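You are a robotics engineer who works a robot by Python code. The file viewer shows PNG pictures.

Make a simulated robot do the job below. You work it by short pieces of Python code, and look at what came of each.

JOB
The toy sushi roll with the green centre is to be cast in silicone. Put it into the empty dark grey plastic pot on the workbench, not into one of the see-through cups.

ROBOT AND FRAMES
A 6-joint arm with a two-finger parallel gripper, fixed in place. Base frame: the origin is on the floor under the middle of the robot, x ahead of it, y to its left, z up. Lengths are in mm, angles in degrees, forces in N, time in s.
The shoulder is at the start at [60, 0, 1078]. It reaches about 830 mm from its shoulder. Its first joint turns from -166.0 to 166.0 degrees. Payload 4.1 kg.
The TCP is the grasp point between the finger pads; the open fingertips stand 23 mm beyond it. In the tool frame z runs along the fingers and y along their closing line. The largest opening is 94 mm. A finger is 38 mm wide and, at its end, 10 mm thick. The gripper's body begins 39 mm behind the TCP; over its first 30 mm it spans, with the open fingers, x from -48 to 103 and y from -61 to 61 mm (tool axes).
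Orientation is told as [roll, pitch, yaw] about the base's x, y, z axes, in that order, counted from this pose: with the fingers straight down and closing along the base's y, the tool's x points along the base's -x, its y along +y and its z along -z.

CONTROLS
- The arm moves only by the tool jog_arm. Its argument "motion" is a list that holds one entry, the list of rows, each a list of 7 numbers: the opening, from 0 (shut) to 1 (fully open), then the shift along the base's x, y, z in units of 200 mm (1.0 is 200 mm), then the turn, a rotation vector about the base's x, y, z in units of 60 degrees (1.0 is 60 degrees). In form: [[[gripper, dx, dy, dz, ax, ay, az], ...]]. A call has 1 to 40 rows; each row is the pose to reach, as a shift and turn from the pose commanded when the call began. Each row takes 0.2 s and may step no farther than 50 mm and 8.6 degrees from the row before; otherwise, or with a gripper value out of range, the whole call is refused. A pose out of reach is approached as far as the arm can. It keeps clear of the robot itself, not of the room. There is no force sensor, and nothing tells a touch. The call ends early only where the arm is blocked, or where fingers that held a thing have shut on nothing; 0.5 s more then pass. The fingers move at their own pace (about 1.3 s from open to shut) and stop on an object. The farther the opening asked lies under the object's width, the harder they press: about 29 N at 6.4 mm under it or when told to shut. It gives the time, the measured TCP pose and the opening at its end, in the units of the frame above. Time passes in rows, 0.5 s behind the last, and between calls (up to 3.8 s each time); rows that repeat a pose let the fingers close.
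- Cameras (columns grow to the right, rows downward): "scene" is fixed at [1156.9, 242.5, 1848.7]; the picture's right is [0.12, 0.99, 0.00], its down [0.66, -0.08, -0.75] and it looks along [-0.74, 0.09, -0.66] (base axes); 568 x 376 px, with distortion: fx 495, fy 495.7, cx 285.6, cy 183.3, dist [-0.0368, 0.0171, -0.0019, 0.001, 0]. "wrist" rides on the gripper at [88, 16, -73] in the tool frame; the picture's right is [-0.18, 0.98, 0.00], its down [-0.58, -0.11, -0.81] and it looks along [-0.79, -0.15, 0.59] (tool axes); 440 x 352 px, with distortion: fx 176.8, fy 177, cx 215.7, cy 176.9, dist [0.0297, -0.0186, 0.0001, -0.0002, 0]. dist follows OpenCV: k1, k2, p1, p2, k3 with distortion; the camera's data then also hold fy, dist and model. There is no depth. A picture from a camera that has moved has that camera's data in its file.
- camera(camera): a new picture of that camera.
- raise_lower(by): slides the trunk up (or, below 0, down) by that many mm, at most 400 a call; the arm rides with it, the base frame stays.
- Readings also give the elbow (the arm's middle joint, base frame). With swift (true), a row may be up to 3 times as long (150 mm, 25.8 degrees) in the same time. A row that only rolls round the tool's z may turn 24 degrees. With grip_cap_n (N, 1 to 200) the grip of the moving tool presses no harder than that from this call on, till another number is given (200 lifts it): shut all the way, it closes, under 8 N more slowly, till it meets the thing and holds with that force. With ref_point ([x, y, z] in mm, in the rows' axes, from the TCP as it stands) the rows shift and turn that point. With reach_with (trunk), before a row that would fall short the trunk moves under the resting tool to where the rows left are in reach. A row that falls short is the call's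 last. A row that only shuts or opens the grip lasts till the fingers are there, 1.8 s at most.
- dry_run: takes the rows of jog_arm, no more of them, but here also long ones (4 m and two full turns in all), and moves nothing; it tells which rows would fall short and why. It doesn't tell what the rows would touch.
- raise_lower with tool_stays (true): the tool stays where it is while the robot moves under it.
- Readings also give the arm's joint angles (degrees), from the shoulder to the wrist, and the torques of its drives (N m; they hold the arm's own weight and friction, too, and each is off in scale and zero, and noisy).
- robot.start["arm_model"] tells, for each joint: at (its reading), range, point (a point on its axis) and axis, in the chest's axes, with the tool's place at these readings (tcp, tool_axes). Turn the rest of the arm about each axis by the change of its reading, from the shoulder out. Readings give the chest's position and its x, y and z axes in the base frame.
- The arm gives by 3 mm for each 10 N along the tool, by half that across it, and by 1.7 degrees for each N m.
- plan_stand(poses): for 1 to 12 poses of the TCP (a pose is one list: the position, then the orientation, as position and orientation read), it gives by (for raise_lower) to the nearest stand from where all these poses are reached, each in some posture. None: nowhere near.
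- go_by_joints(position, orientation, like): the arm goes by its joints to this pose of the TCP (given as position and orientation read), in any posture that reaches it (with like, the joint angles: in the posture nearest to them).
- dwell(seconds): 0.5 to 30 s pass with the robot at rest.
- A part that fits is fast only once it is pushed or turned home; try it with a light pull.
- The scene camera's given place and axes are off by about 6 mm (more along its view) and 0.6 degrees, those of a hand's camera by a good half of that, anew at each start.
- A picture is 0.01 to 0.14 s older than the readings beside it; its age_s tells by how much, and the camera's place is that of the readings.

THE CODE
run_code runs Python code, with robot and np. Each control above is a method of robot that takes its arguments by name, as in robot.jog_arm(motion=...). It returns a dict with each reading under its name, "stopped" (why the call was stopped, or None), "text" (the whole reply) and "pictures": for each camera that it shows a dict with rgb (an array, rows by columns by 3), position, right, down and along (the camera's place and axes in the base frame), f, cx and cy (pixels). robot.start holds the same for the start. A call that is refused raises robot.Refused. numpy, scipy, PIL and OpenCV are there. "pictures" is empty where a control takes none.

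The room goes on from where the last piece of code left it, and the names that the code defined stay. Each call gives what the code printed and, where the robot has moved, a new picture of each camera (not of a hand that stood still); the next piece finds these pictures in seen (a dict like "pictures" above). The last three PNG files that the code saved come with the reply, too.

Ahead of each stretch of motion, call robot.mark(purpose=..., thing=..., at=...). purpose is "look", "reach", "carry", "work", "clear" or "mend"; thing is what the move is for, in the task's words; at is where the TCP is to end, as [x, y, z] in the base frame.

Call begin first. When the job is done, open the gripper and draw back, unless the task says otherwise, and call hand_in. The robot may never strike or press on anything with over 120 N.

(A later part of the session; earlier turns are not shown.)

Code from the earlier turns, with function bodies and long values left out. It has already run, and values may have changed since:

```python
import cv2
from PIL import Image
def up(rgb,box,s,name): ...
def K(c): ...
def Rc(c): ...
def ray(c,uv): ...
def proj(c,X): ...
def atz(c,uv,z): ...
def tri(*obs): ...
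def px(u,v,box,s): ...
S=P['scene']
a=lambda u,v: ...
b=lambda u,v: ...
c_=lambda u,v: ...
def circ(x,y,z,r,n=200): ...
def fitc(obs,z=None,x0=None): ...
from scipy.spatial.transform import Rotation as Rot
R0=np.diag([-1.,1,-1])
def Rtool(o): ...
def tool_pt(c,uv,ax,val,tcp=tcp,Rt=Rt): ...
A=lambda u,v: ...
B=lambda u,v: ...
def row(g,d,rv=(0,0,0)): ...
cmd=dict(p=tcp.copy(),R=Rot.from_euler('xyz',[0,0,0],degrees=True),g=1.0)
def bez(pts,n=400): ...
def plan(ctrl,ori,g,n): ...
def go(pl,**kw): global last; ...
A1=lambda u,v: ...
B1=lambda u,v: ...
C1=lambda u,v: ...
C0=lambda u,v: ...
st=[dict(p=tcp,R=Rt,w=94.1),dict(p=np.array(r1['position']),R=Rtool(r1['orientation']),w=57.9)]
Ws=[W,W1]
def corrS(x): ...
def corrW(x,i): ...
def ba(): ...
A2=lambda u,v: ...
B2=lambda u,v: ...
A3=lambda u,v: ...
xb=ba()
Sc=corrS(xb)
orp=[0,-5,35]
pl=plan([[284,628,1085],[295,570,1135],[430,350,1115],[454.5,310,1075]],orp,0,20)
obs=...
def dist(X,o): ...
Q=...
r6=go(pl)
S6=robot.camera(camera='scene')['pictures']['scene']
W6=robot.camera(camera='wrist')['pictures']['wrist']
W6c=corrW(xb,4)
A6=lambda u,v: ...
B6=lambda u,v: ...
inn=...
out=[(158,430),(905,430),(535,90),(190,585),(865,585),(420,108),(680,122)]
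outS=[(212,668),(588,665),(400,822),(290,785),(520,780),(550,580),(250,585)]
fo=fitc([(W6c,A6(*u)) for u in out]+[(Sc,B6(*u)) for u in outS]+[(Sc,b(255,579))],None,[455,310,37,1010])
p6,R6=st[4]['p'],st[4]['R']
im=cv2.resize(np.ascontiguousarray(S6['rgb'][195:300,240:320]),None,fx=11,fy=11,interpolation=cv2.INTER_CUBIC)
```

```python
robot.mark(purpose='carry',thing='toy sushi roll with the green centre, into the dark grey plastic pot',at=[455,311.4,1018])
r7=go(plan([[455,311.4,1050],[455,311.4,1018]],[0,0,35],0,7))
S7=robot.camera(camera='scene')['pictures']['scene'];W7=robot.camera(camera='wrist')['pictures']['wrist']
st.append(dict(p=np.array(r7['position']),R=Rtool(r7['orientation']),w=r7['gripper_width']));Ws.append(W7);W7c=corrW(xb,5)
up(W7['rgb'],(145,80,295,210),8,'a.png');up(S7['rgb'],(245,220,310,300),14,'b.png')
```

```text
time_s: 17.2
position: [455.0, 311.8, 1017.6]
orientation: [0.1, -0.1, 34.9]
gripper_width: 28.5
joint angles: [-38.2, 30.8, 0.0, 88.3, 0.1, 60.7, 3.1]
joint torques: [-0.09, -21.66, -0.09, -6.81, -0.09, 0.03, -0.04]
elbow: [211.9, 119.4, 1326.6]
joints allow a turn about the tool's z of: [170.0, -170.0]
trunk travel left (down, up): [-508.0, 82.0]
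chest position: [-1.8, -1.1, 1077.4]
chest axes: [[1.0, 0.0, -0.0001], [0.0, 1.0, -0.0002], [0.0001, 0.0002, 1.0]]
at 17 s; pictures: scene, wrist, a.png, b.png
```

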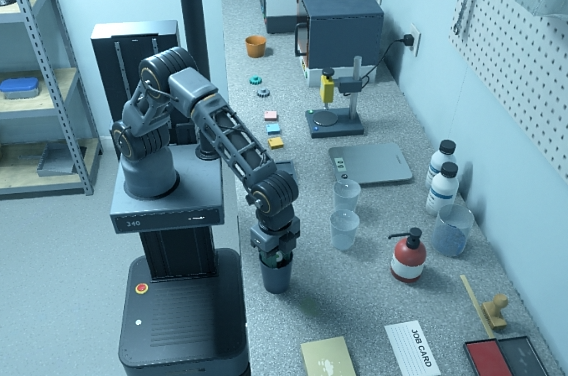

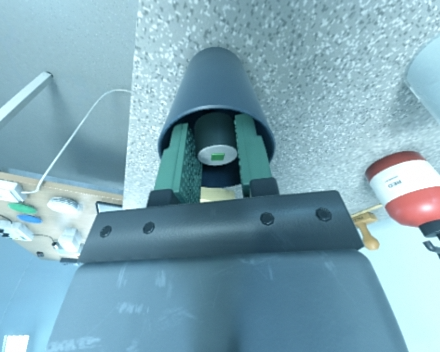

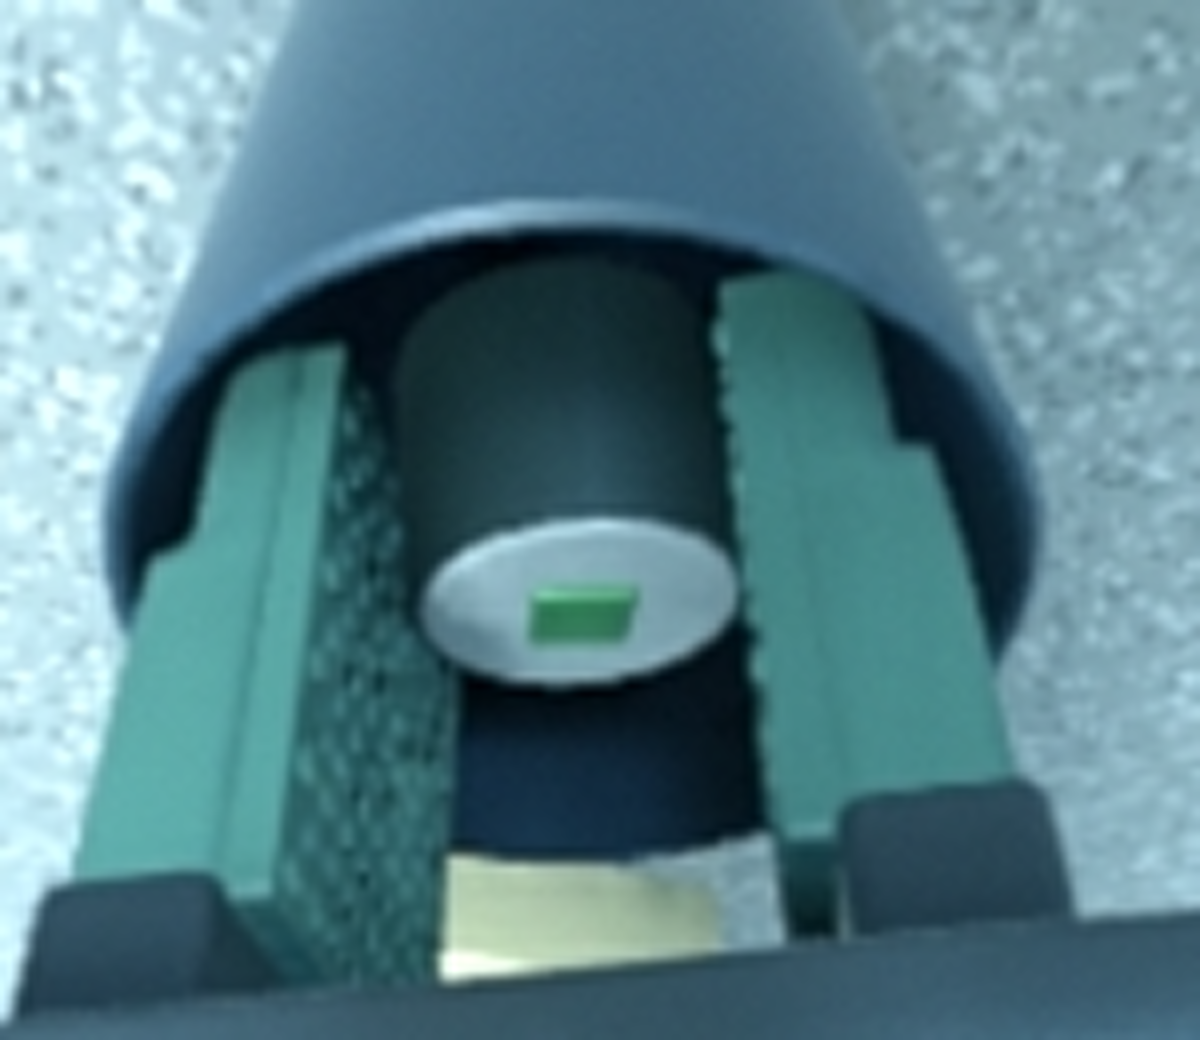

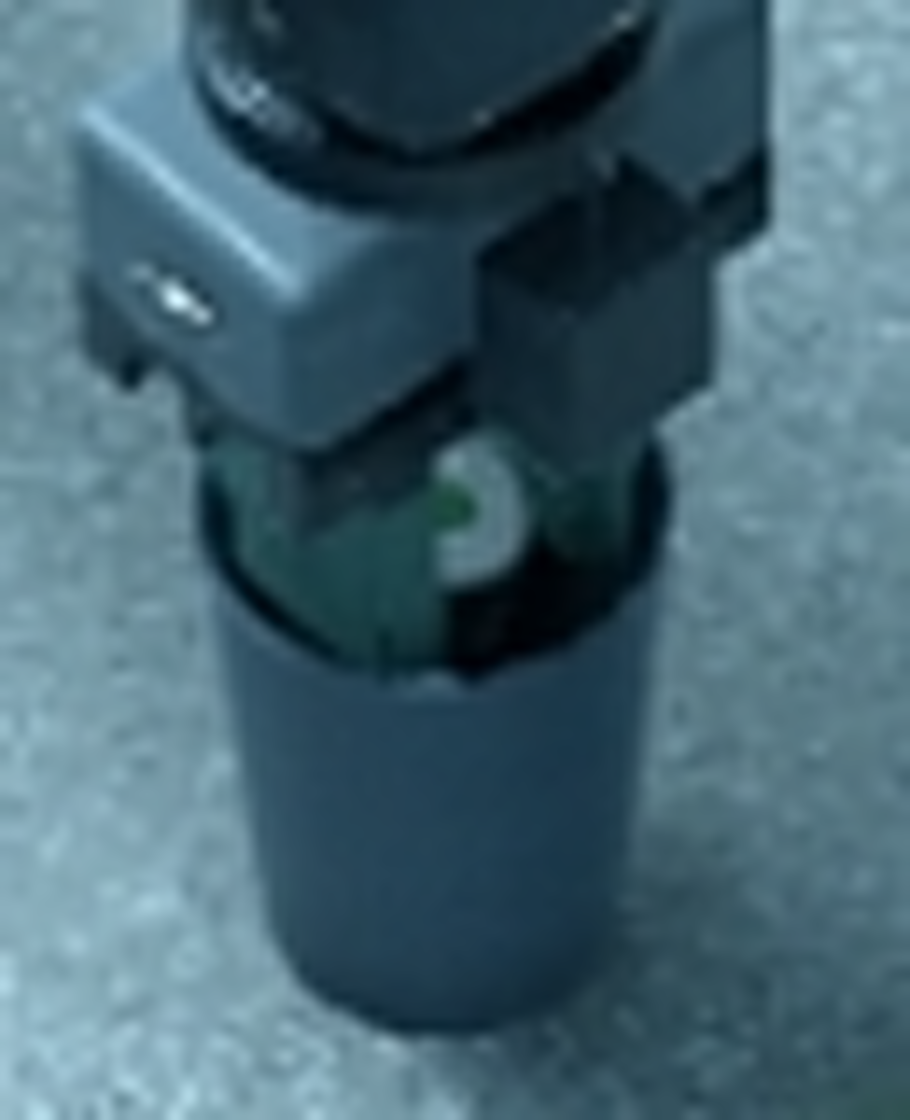

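```python
A7=lambda u,v:px(u,v,(145,80),8)
inn7=[(125,530),(160,435),(230,350),(340,280),(460,240),(590,226),(720,241),(850,284),(950,350),(1005,440),(1024,530),(1010,610)]
f=fitc([(W6c,A6(*u)) for u in inn]+[(W7c,A7(*u)) for u in inn7],None,[455,310,36,1010]);print(f)
p7,R7=st[5]['p'],st[5]['R']
for z in (1008,1009.5,1011,1012.5):
    f=fitc([(W7c,A7(*u)) for u in inn7+[(600,852)]],z,[455,310,35])[0];c=R7.T@(np.r_[f[:2],z]-p7)
    print(z,f,'tool',c.round(1),'step gaps',[round(f[2]-np.hypot(x-c[0],y-c[1]),1) for x in(19,-19) for y in(-28.9,26.5)])
up(W7['rgb'],(175,35,255,95),12,'a.png')
im=cv2.resize(np.ascontiguousarray(W7['rgb'][35:210,145:295]),None,fx=7,fy=7,interpolation=cv2.INTER_CUBIC)
for X in list(circ(456,311.3,909.7,30,n=40))+list(circ(456,311.3,1010,36,n=40)):
    u=(proj(W7c,X)[0]-(145,35)+.5)*7;cv2.circle(im,tuple(int(k) for k in u),2,(255,0,0),-1)
Image.fromarray(im).save('a.png')
```

```text
(array([ 456.6,  311.9,   36.5, 1008.7]), array([-0. ,  0.3,  0.4,  0.3,  0.1, -0.1, -0.3, -0.5, -0.5, -0.1,  0.1,
        0.4, -0.1, -0.5, -0.5, -0.4, -0.2,  0. ,  0.1,  0.4,  0.8,  0.3,
        0.1, -0. ]))
1008 [457.  312.5  36.7] tool [-2.  -0.6  9.6] step gaps [np.float64(1.4), np.float64(2.4), np.float64(3.7), np.float64(4.7)]
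1009.5 [455.5 311.8  36. ] tool [-0.4 -0.3  8.1] step gaps [np.float64(1.4), np.float64(2.9), np.float64(1.9), np.float64(3.4)]
1011 [454.  311.1  35.3] tool [ 1.2 -0.   6.6] step gaps [np.float64(1.4), np.float64(3.4), np.float64(0.0), np.float64(1.9)]
1012.5 [452.5 310.4  34.6] tool [2.9 0.3 5.1] step gaps [np.float64(1.3), np.float64(3.8), np.float64(-1.9), np.float64(0.5)]
at 17 s; pictures: a.png
```

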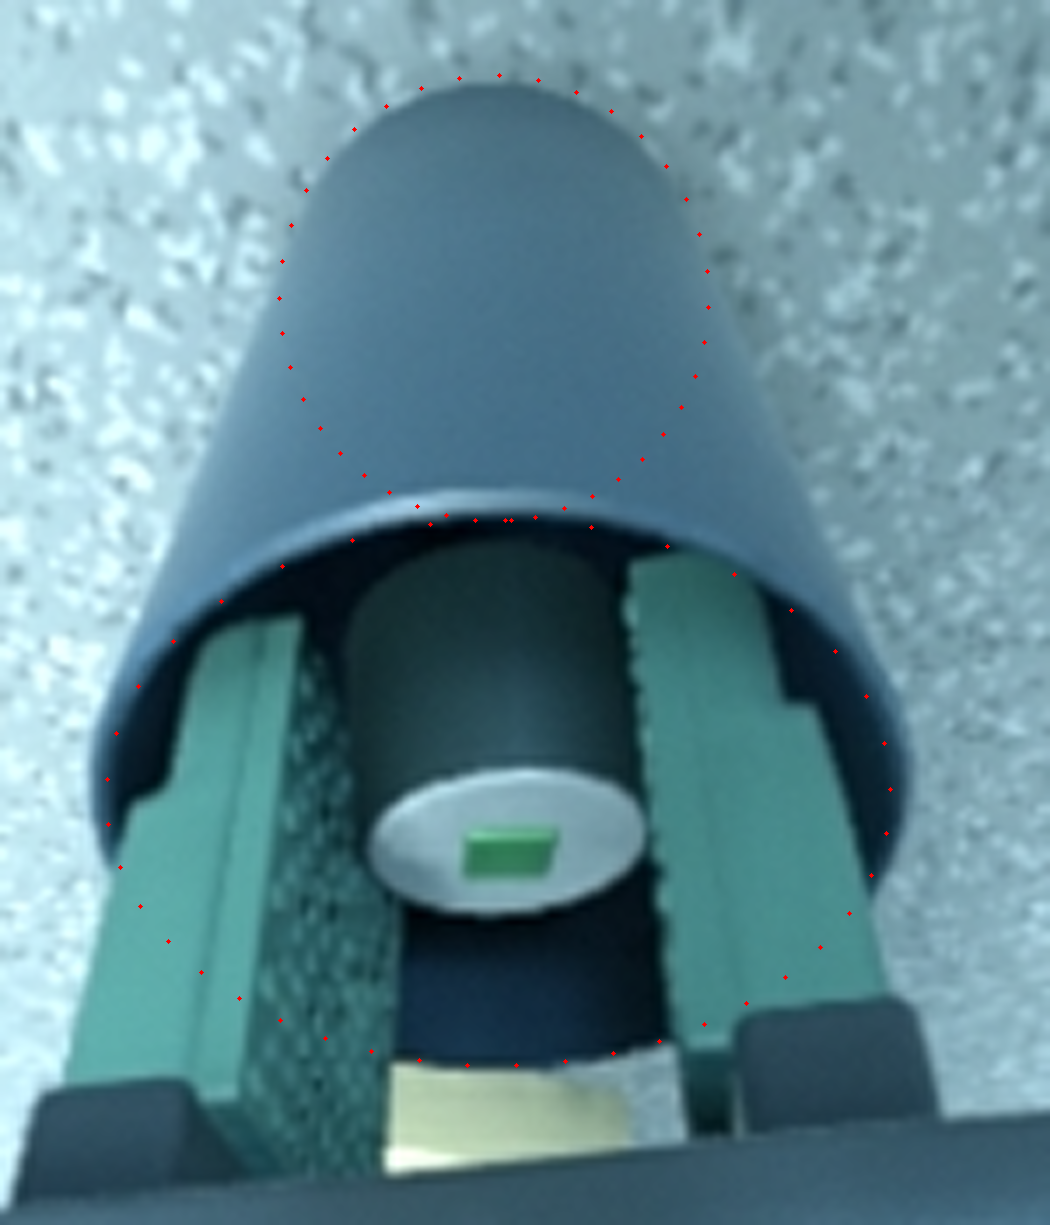

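```python
T=cmd['p']+R7@np.array([-0.6,0.9,0])+[0,0,-20]
robot.mark(purpose='carry',thing='toy sushi roll with the green centre, into the dark grey plastic pot',at=T.round(1).tolist())
r8=go(plan([T+[0,0,17],T],[0,0,35],0,5))
S8=robot.camera(camera='scene')['pictures']['scene'];W8=robot.camera(camera='wrist')['pictures']['wrist']
up(W8['rgb'],(135,45,305,215),6,'a.png');up(S8['rgb'],(245,220,310,300),14,'b.png')
```

```text
time_s: 18.7
position: [456.0, 311.8, 1004.0]
orientation: [0.2, -0.6, 34.9]
gripper_width: 28.4
joint angles: [-38.2, 32.0, 0.0, 89.1, 0.2, 58.4, 3.2]
joint torques: [-0.86, -11.5, -0.16, -3.48, -0.11, 0.09, -0.05]
elbow: [214.7, 120.1, 1323.0]
joints allow a turn about the tool's z of: [170.0, -170.0]
trunk travel left (down, up): [-508.0, 82.0]
chest position: [0.2, -1.0, 1078.0]
chest axes: [[1.0, -0.0002, 0.0007], [0.0002, 1.0, 0.0005], [-0.0007, -0.0005, 1.0]]
at 19 s; pictures: scene, wrist, a.png, b.png
```

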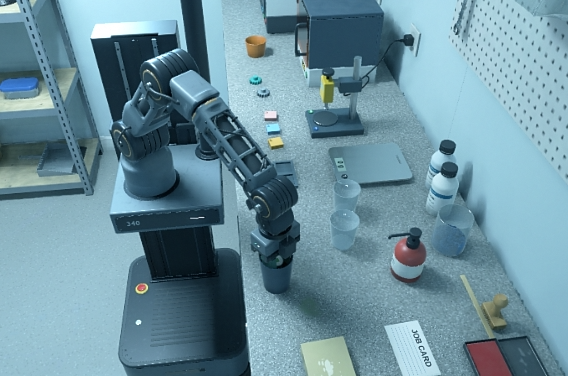

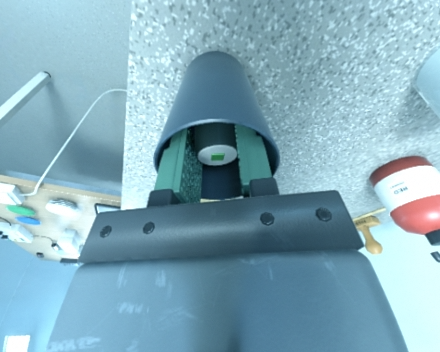

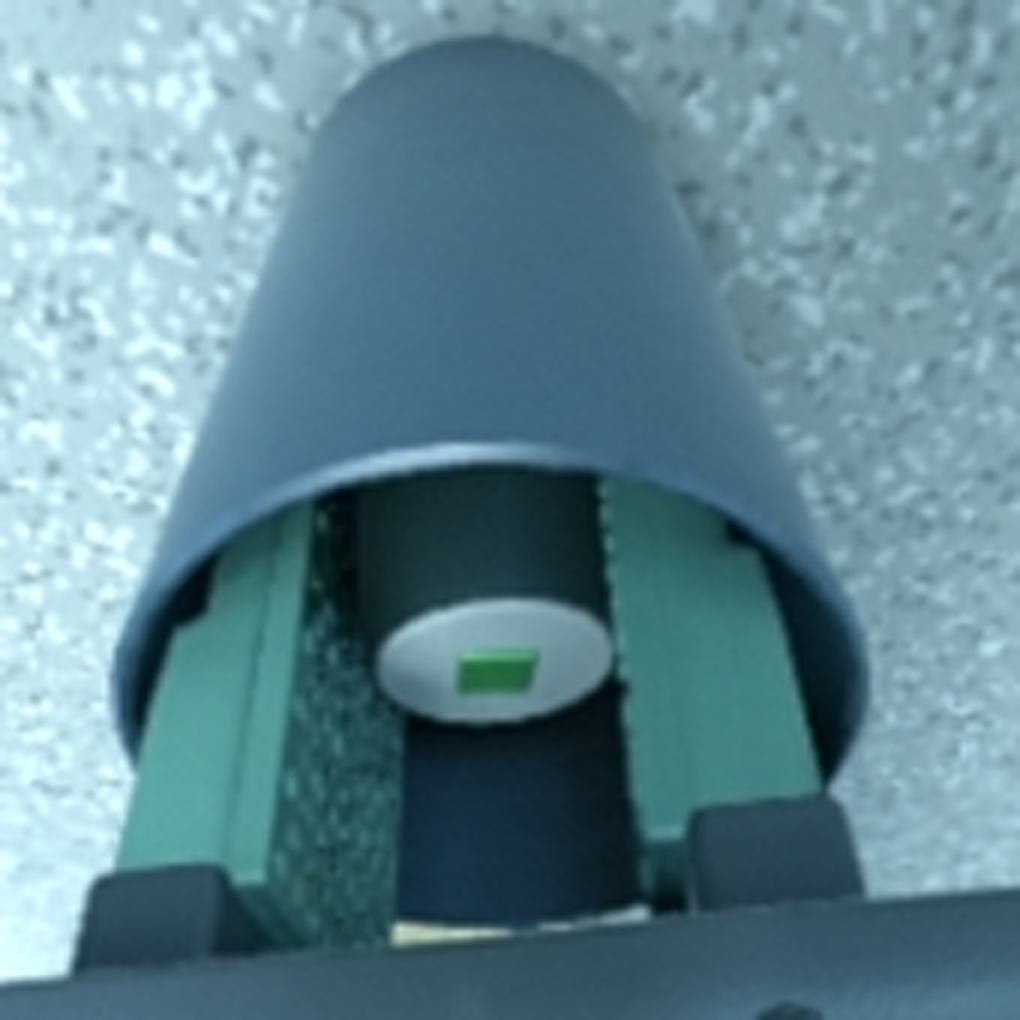

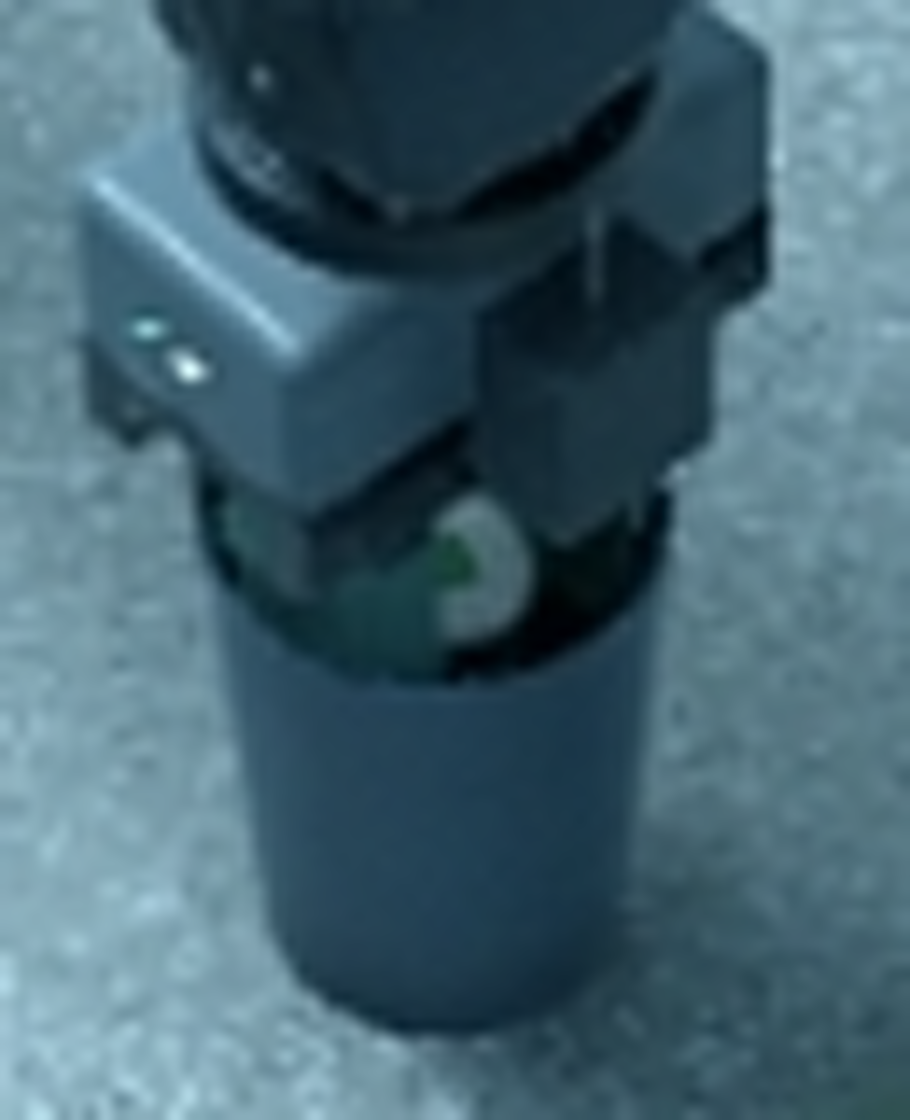

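```python
T=cmd['p'].copy();T[2]=1016
robot.mark(purpose='mend',thing='free the fingers from the dark grey plastic pot',at=T.round(1).tolist())
r9=go(plan([T],[0,0,35],0,3))
S9=robot.camera(camera='scene')['pictures']['scene'];W9=robot.camera(camera='wrist')['pictures']['wrist']
up(W9['rgb'],(135,35,305,215),6,'a.png');up(S9['rgb'],(245,220,310,300),14,'b.png')
```

```text
time_s: 19.6
position: [455.2, 312.0, 1016.9]
orientation: [0.1, -0.2, 35.1]
gripper_width: 28.4
joint angles: [-38.3, 31.2, 0.0, 88.2, 0.1, 60.5, 3.2]
joint torques: [-0.25, -21.54, -0.35, -6.87, -0.06, 0.1, 0.0]
elbow: [212.5, 119.1, 1325.1]
joints allow a turn about the tool's z of: [170.0, -170.0]
trunk travel left (down, up): [-508.0, 82.0]
chest position: [-0.0, 0.5, 1078.8]
chest axes: [[1.0, 0.0001, 0.0], [-0.0001, 1.0, -0.0001], [0.0, 0.0001, 1.0]]
at 20 s; pictures: scene, wrist, a.png, b.png
```

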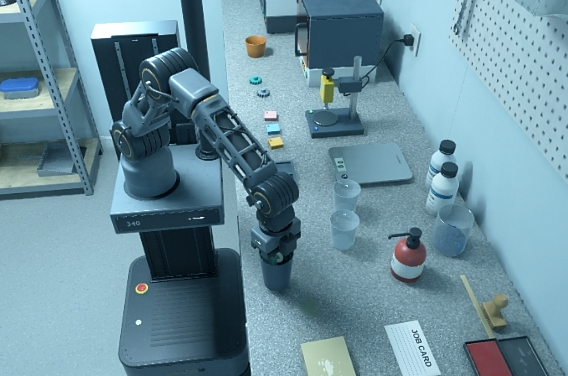

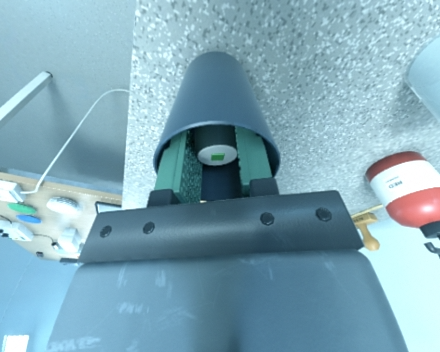

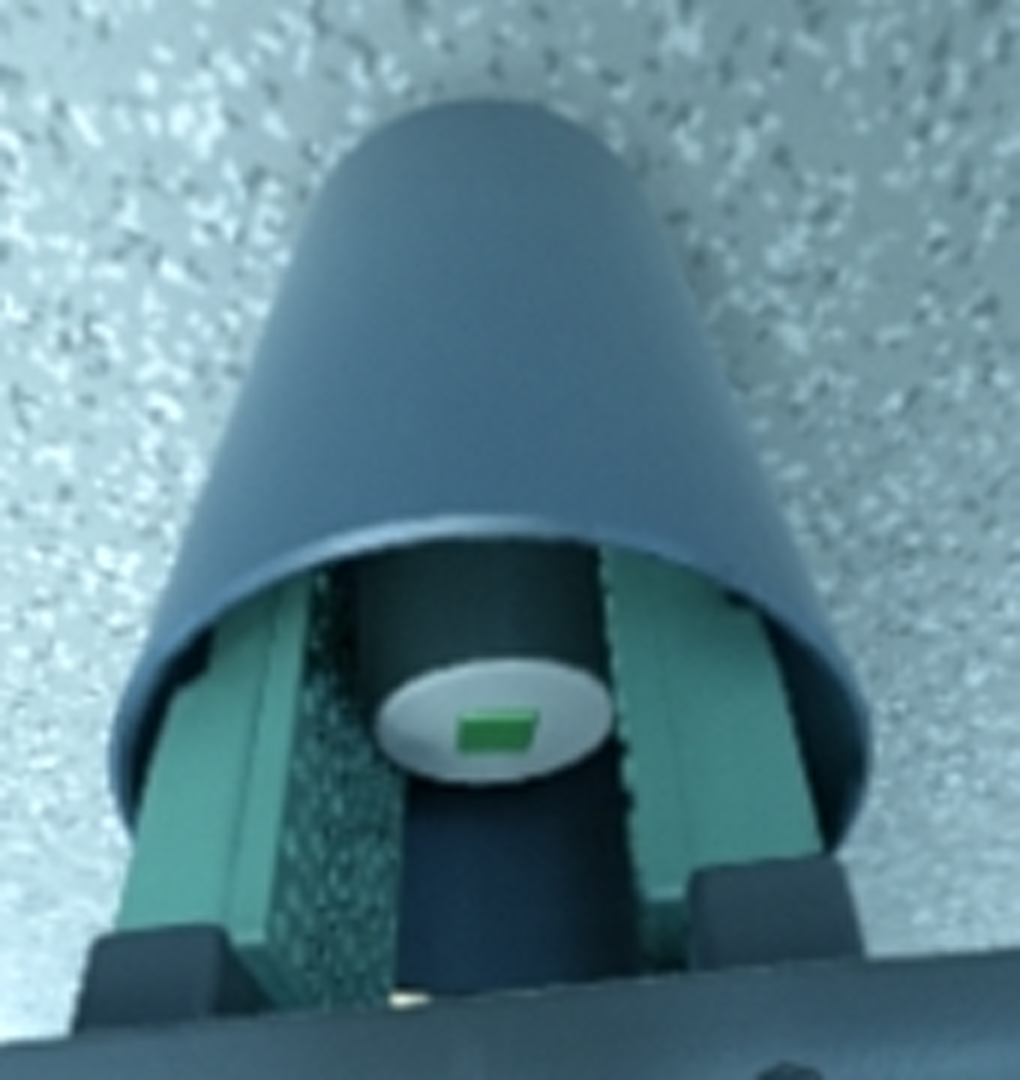

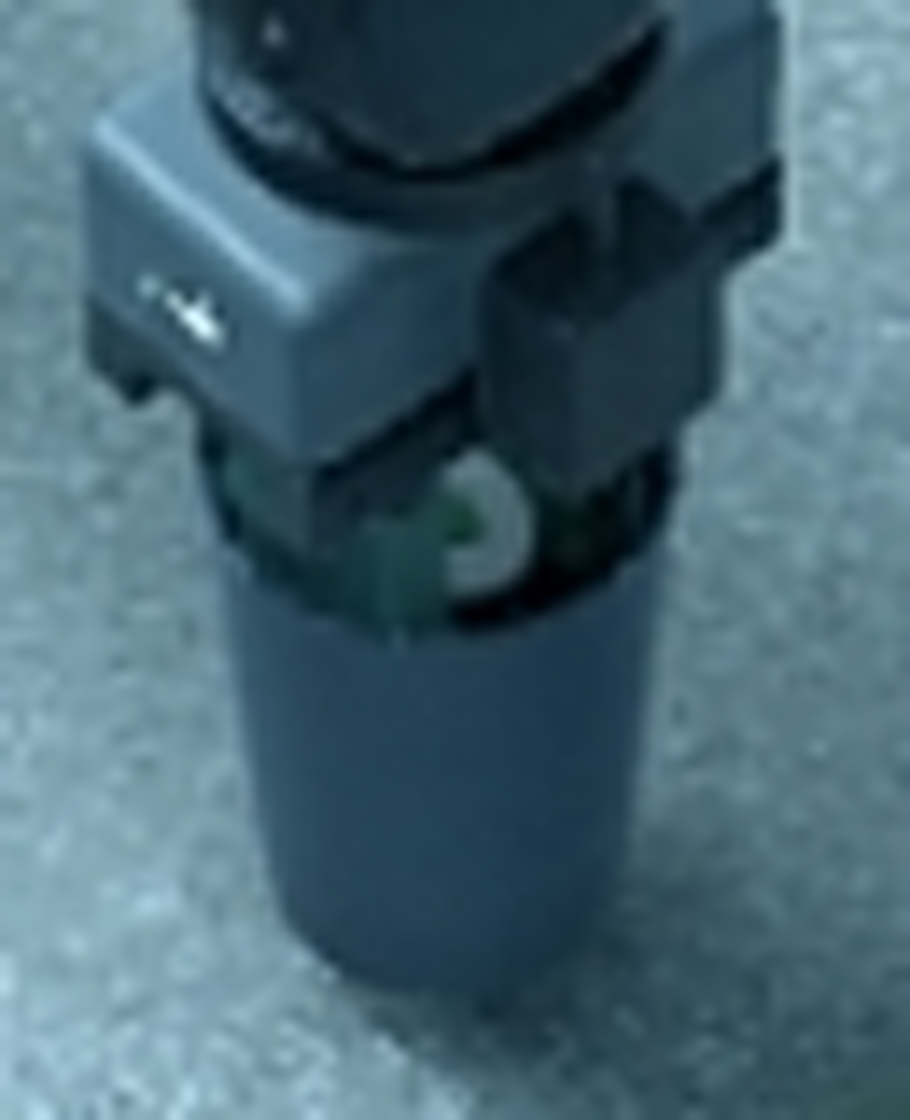

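```python
T=cmd['p']+[0,0,-13]
robot.mark(purpose='mend',thing='set the dark grey plastic pot back down and free the fingers',at=T.round(1).tolist())
r10=go(plan([T],[0,0,35],0,4))
W10a=robot.camera(camera='wrist')['pictures']['wrist']
r11=robot.jog_arm(motion=[[row(0,(0,0,0))]*2],grip_cap_n=200);print(r11['text'])
S10=robot.camera(camera='scene')['pictures']['scene'];W10=robot.camera(camera='wrist')['pictures']['wrist']
up(W10['rgb'],(135,35,305,215),6,'a.png');up(S10['rgb'],(245,220,310,300),14,'b.png')
def rimv(Wx):
    g=Wx['rgb'][:,212:222].astype(float).mean((1,2));d=-np.diff(g);i=100+np.argmax(d[100:133]);w=d[i-1:i+2];return round(float((w*np.arange(i-1,i+2)).sum()/w.sum()+.5),2)
print([rimv(x) for x in (W7,W8,W9,W10a,W10)])
```

```text
time_s: 20.5
position: [455.9, 313.7, 1004.4]
orientation: [0.1, -0.3, 35.1]
gripper_width: 28.4
joint angles: [-38.3, 32.1, 0.0, 88.8, 0.1, 58.9, 3.2]
joint torques: [-0.38, -18.07, -0.1, -6.18, -0.01, -0.11, -0.01]
elbow: [213.0, 121.7, 1324.0]
joints allow a turn about the tool's z of: [170.0, -170.0]
trunk travel left (down, up): [-508.0, 82.0]
chest position: [-0.2, 0.3, 1079.0]
chest axes: [[1.0, 0.0, 0.0002], [0.0, 1.0, 0.0001], [-0.0002, -0.0001, 1.0]]
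time_s: 21.2
position: [455.9, 314.0, 1004.4]
orientation: [-0.1, -0.2, 35.0]
gripper_width: 28.1
joint angles: [-38.4, 32.2, 0.0, 88.6, -0.2, 59.0, 3.5]
joint torques: [-0.3, -17.97, -0.12, -5.7, -0.13, 0.01, 0.05]
elbow: [213.0, 121.7, 1324.0]
joints allow a turn about the tool's z of: [170.0, -170.0]
trunk travel left (down, up): [-508.0, 82.0]
chest position: [-0.3, 0.2, 1078.9]
chest axes: [[1.0, 0.0, 0.0003], [0.0, 1.0, 0.0001], [-0.0003, -0.0001, 1.0]]
[107.73, 121.52, 123.68, 123.68, 123.59]
at 21 s; pictures: scene, wrist, a.png, b.png
```

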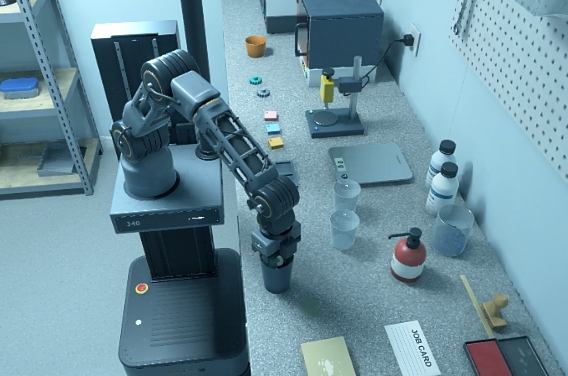

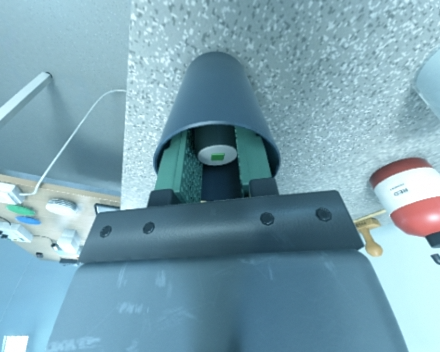

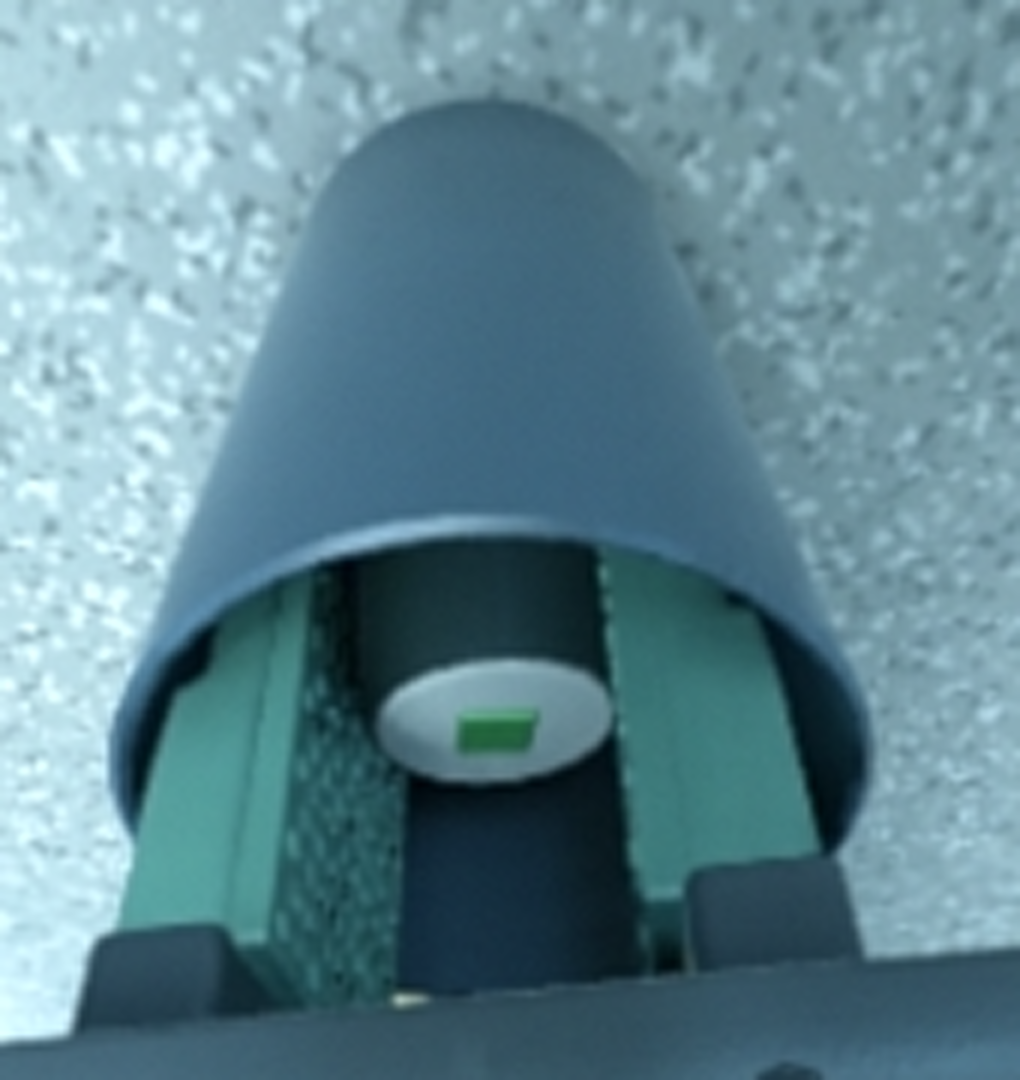

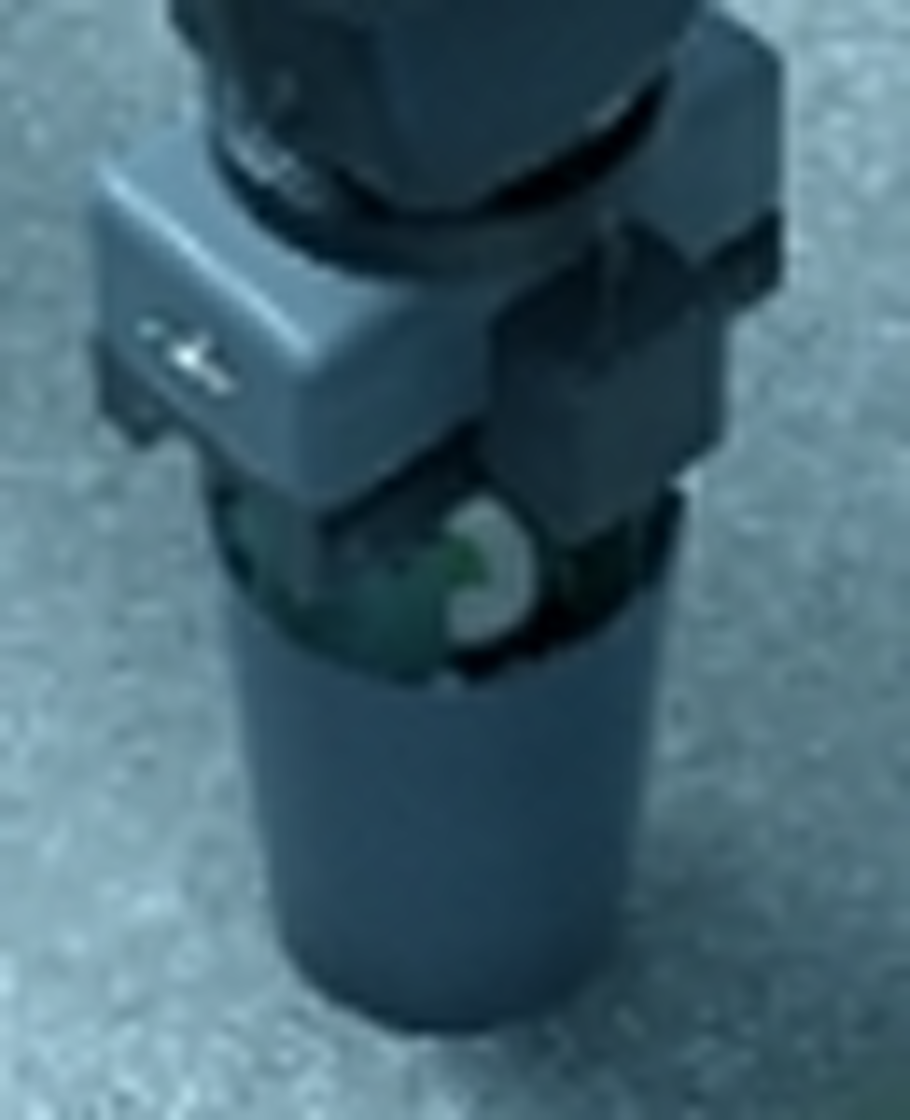

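```python
T=cmd['p']+[0,0,6]
robot.mark(purpose='mend',thing='free the fingers from the dark grey plastic pot',at=T.round(1).tolist())
r12=go(plan([T],[0,0,35],0,2))
def look():
    s=robot.camera(camera='scene')['pictures']['scene'];w=robot.camera(camera='wrist')['pictures']['wrist']
    up(w['rgb'],(135,35,305,215),6,'a.png');up(s['rgb'],(245,220,310,300),14,'b.png');print('rim row',rimv(w));return s,w
S12,W12=look()
```

```text
time_s: 21.9
position: [456.0, 313.5, 1009.5]
orientation: [-0.2, 0.0, 35.0]
gripper_width: 28.1
joint angles: [-38.4, 31.8, 0.0, 88.4, -0.3, 59.9, 3.6]
joint torques: [-0.35, -20.9, 0.17, -7.38, -0.11, 0.13, -0.02]
elbow: [213.9, 120.8, 1321.7]
joints allow a turn about the tool's z of: [170.0, -170.0]
trunk travel left (down, up): [-508.0, 82.0]
chest position: [-0.0, 0.5, 1078.9]
chest axes: [[1.0, 0.0, 0.0], [0.0, 1.0, -0.0001], [0.0, 0.0001, 1.0]]
rim row 123.59
at 22 s; pictures: scene, wrist, a.png, b.png
```

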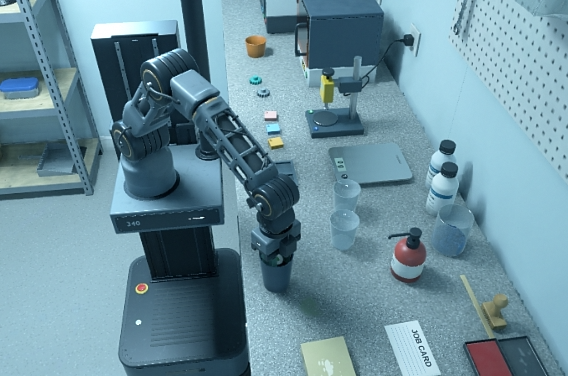

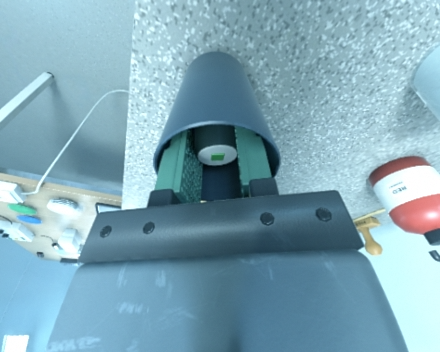

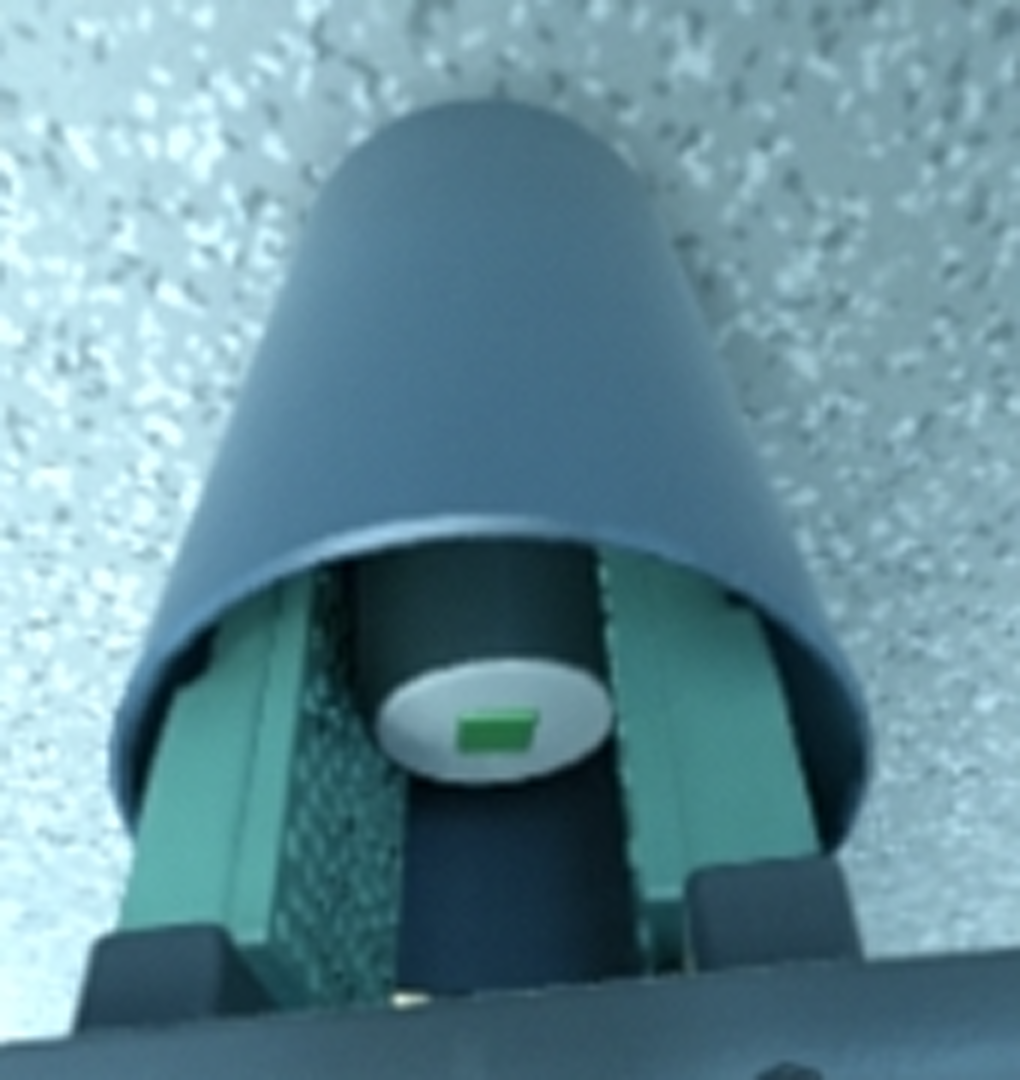

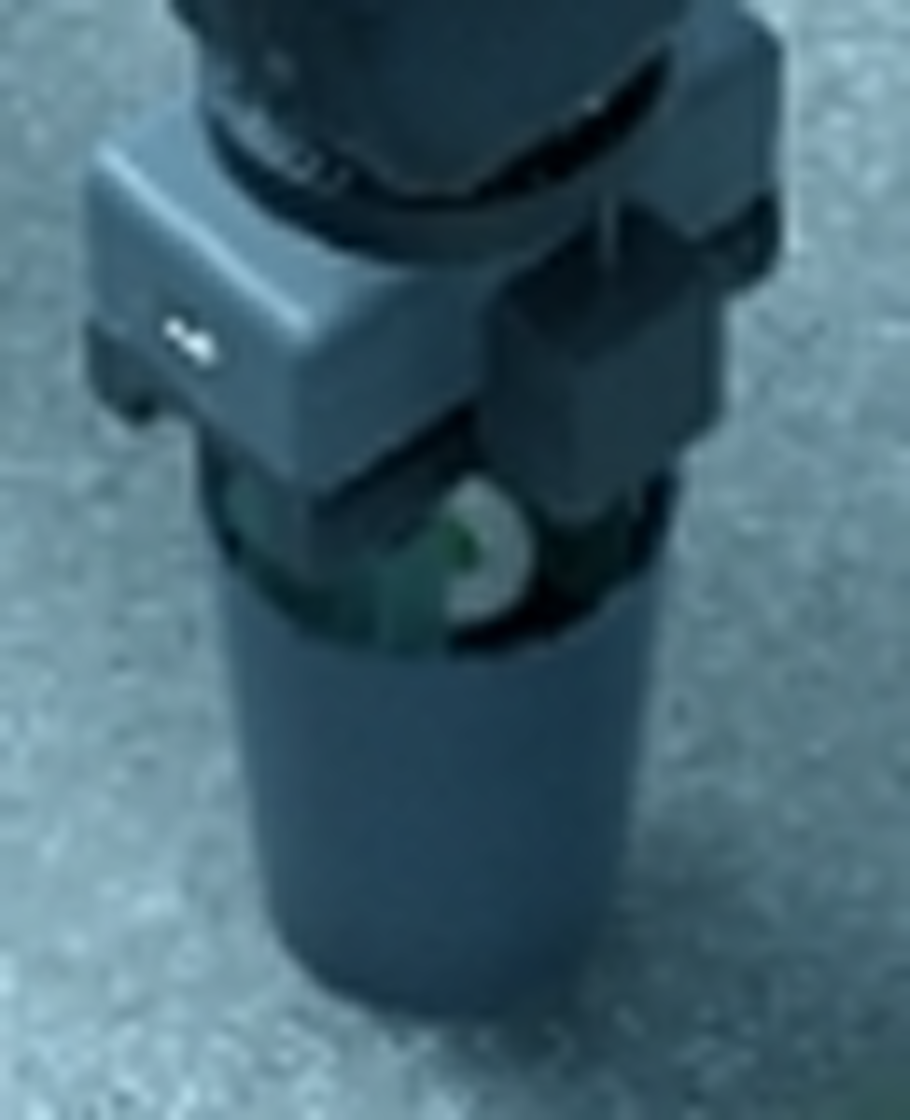

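```python
T=cmd['p']+[0,0,-4]
robot.mark(purpose='mend',thing='let the toy sushi roll go in the dark grey plastic pot',at=T.round(1).tolist())
r13=robot.jog_arm(motion=[[row(0,(0,0,-2)),row(0,(0,0,-4)),row(0.39,(0,0,-4))]]);print(r13['text']);cmd['p']=T;cmd['g']=0.39
S13,W13=look()
```

```text
time_s: 27.4
position: [455.7, 313.1, 1005.4]
orientation: [-0.2, 0.0, 35.0]
gripper_width: 29.9
joint angles: [-38.4, 32.2, 0.0, 88.6, -0.3, 59.3, 3.6]
joint torques: [0.25, -21.17, -0.11, -7.14, -0.07, 0.07, -0.02]
elbow: [212.5, 122.1, 1322.8]
joints allow a turn about the tool's z of: [170.0, -170.0]
trunk travel left (down, up): [-508.0, 82.0]
chest position: [-0.0, 0.5, 1078.9]
chest axes: [[1.0, 0.0, 0.0], [0.0, 1.0, -0.0001], [0.0, 0.0001, 1.0]]
rim row 123.71
at 28 s; pictures: scene, wrist, a.png, b.png
```

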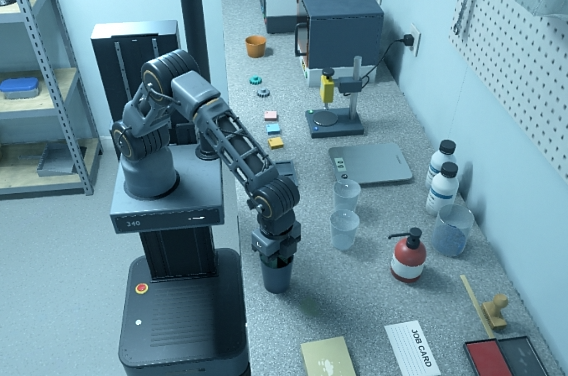

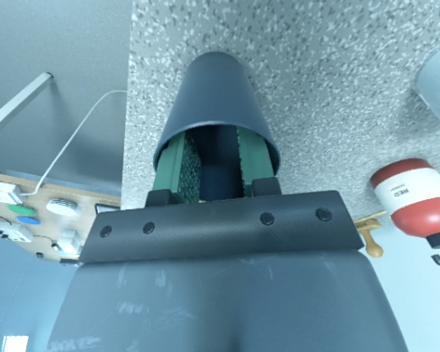

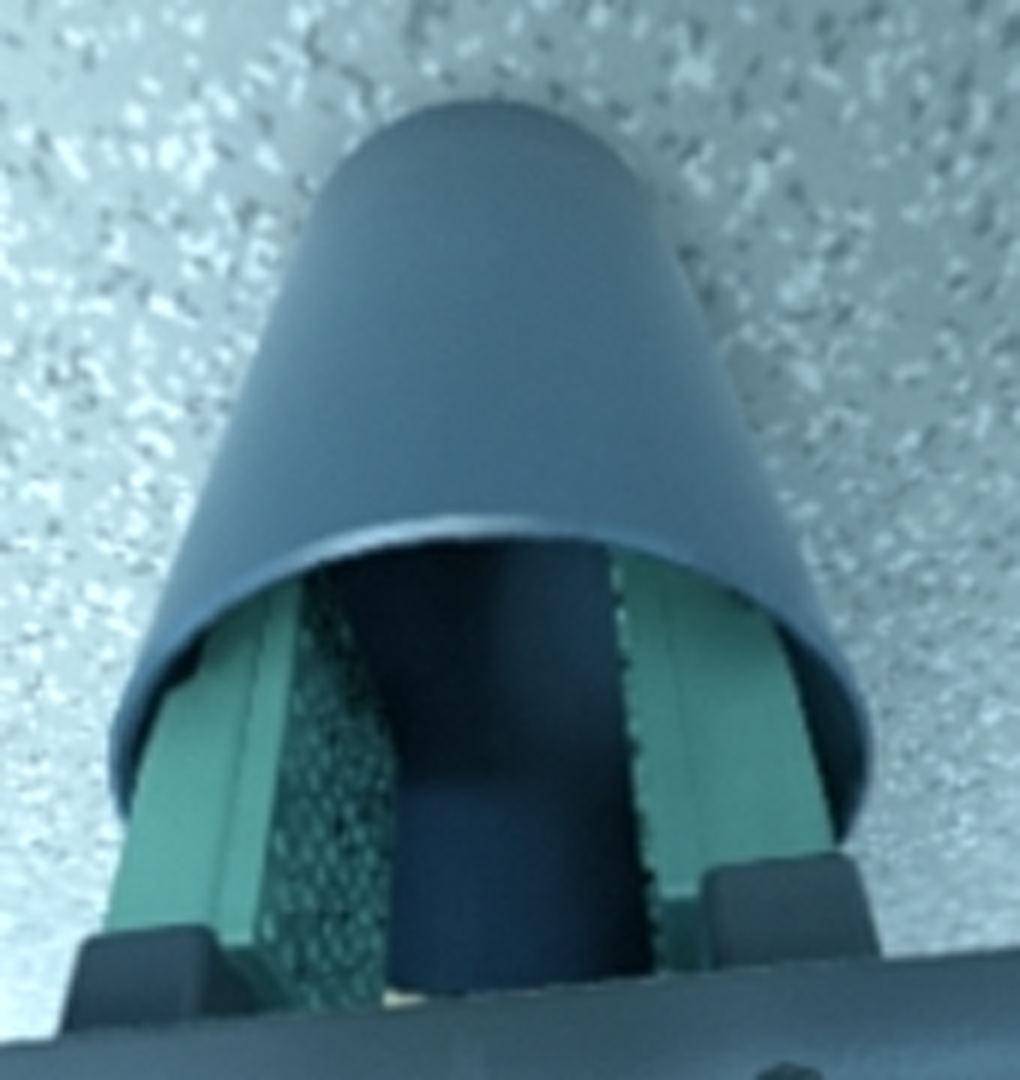

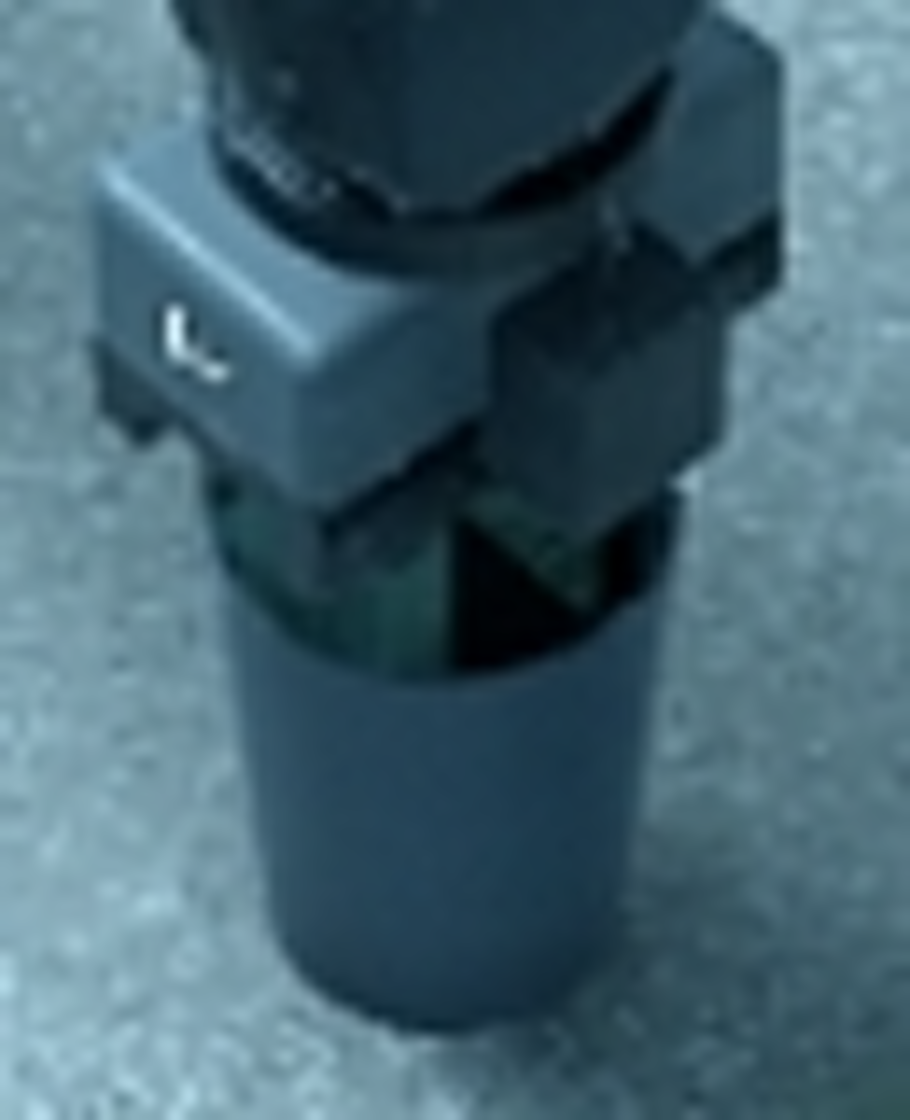

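```python
robot.mark(purpose='clear',thing='dark grey plastic pot',at=[456,313,1160])
r14=robot.jog_arm(motion=[[row(0.17,(0,0,0))]]);print(r14['text']);cmd['g']=0.17
if r14['gripper_width']<20:
    rows,pts,end=plan([cmd['p']+[0,0,155]],[0,0,35],1.0,11)
    for r_ in rows: r_[0]=float(np.interp(r_[3]*200,[70,152],[0.17,1.0]))
    r15=go((rows,pts,end))
    S15=robot.camera(camera='scene')['pictures']['scene'];W15=robot.camera(camera='wrist')['pictures']['wrist']
    up((255*(W15['rgb']/255.)**0.6).astype(np.uint8),(165,0,265,100),10,'a.png')
    Image.fromarray(np.hstack([cv2.resize(np.ascontiguousarray(s['rgb'][90:376,235:535]),None,fx=3,fy=3,interpolation=cv2.INTER_CUBIC) for s in (S,S15)])).save('b.png')
```

```text
time_s: 29.3
position: [455.6, 312.6, 1005.2]
orientation: [-0.2, 0.0, 35.0]
gripper_width: 16.5
joint angles: [-38.4, 32.1, 0.0, 88.7, -0.3, 59.2, 3.5]
joint torques: [-0.13, -21.46, 0.17, -6.99, -0.11, 0.09, -0.01]
elbow: [212.5, 122.1, 1322.8]
joints allow a turn about the tool's z of: [170.0, -170.0]
trunk travel left (down, up): [-508.0, 82.0]
chest position: [-0.0, 0.5, 1078.9]
chest axes: [[1.0, 0.0, 0.0], [0.0, 1.0, -0.0002], [0.0, 0.0002, 1.0]]
time_s: 31.8
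position: [455.6, 312.8, 1159.4]
orientation: [-0.1, 0.0, 35.1]
gripper_width: 93.5
joint angles: [-38.3, 25.3, 0.0, 72.2, -0.1, 82.6, 3.2]
joint torques: [-0.48, -19.04, -0.19, -7.7, -0.09, 0.26, 0.03]
elbow: [190.9, 102.7, 1346.1]
joints allow a turn about the tool's z of: [160.0, -170.0]
trunk travel left (down, up): [-508.0, 82.0]
chest position: [-0.1, 0.4, 1078.9]
chest axes: [[1.0, 0.0, 0.0001], [0.0, 1.0, -0.0001], [-0.0001, 0.0001, 1.0]]
at 32 s; pictures: scene, wrist, a.png, b.png
```

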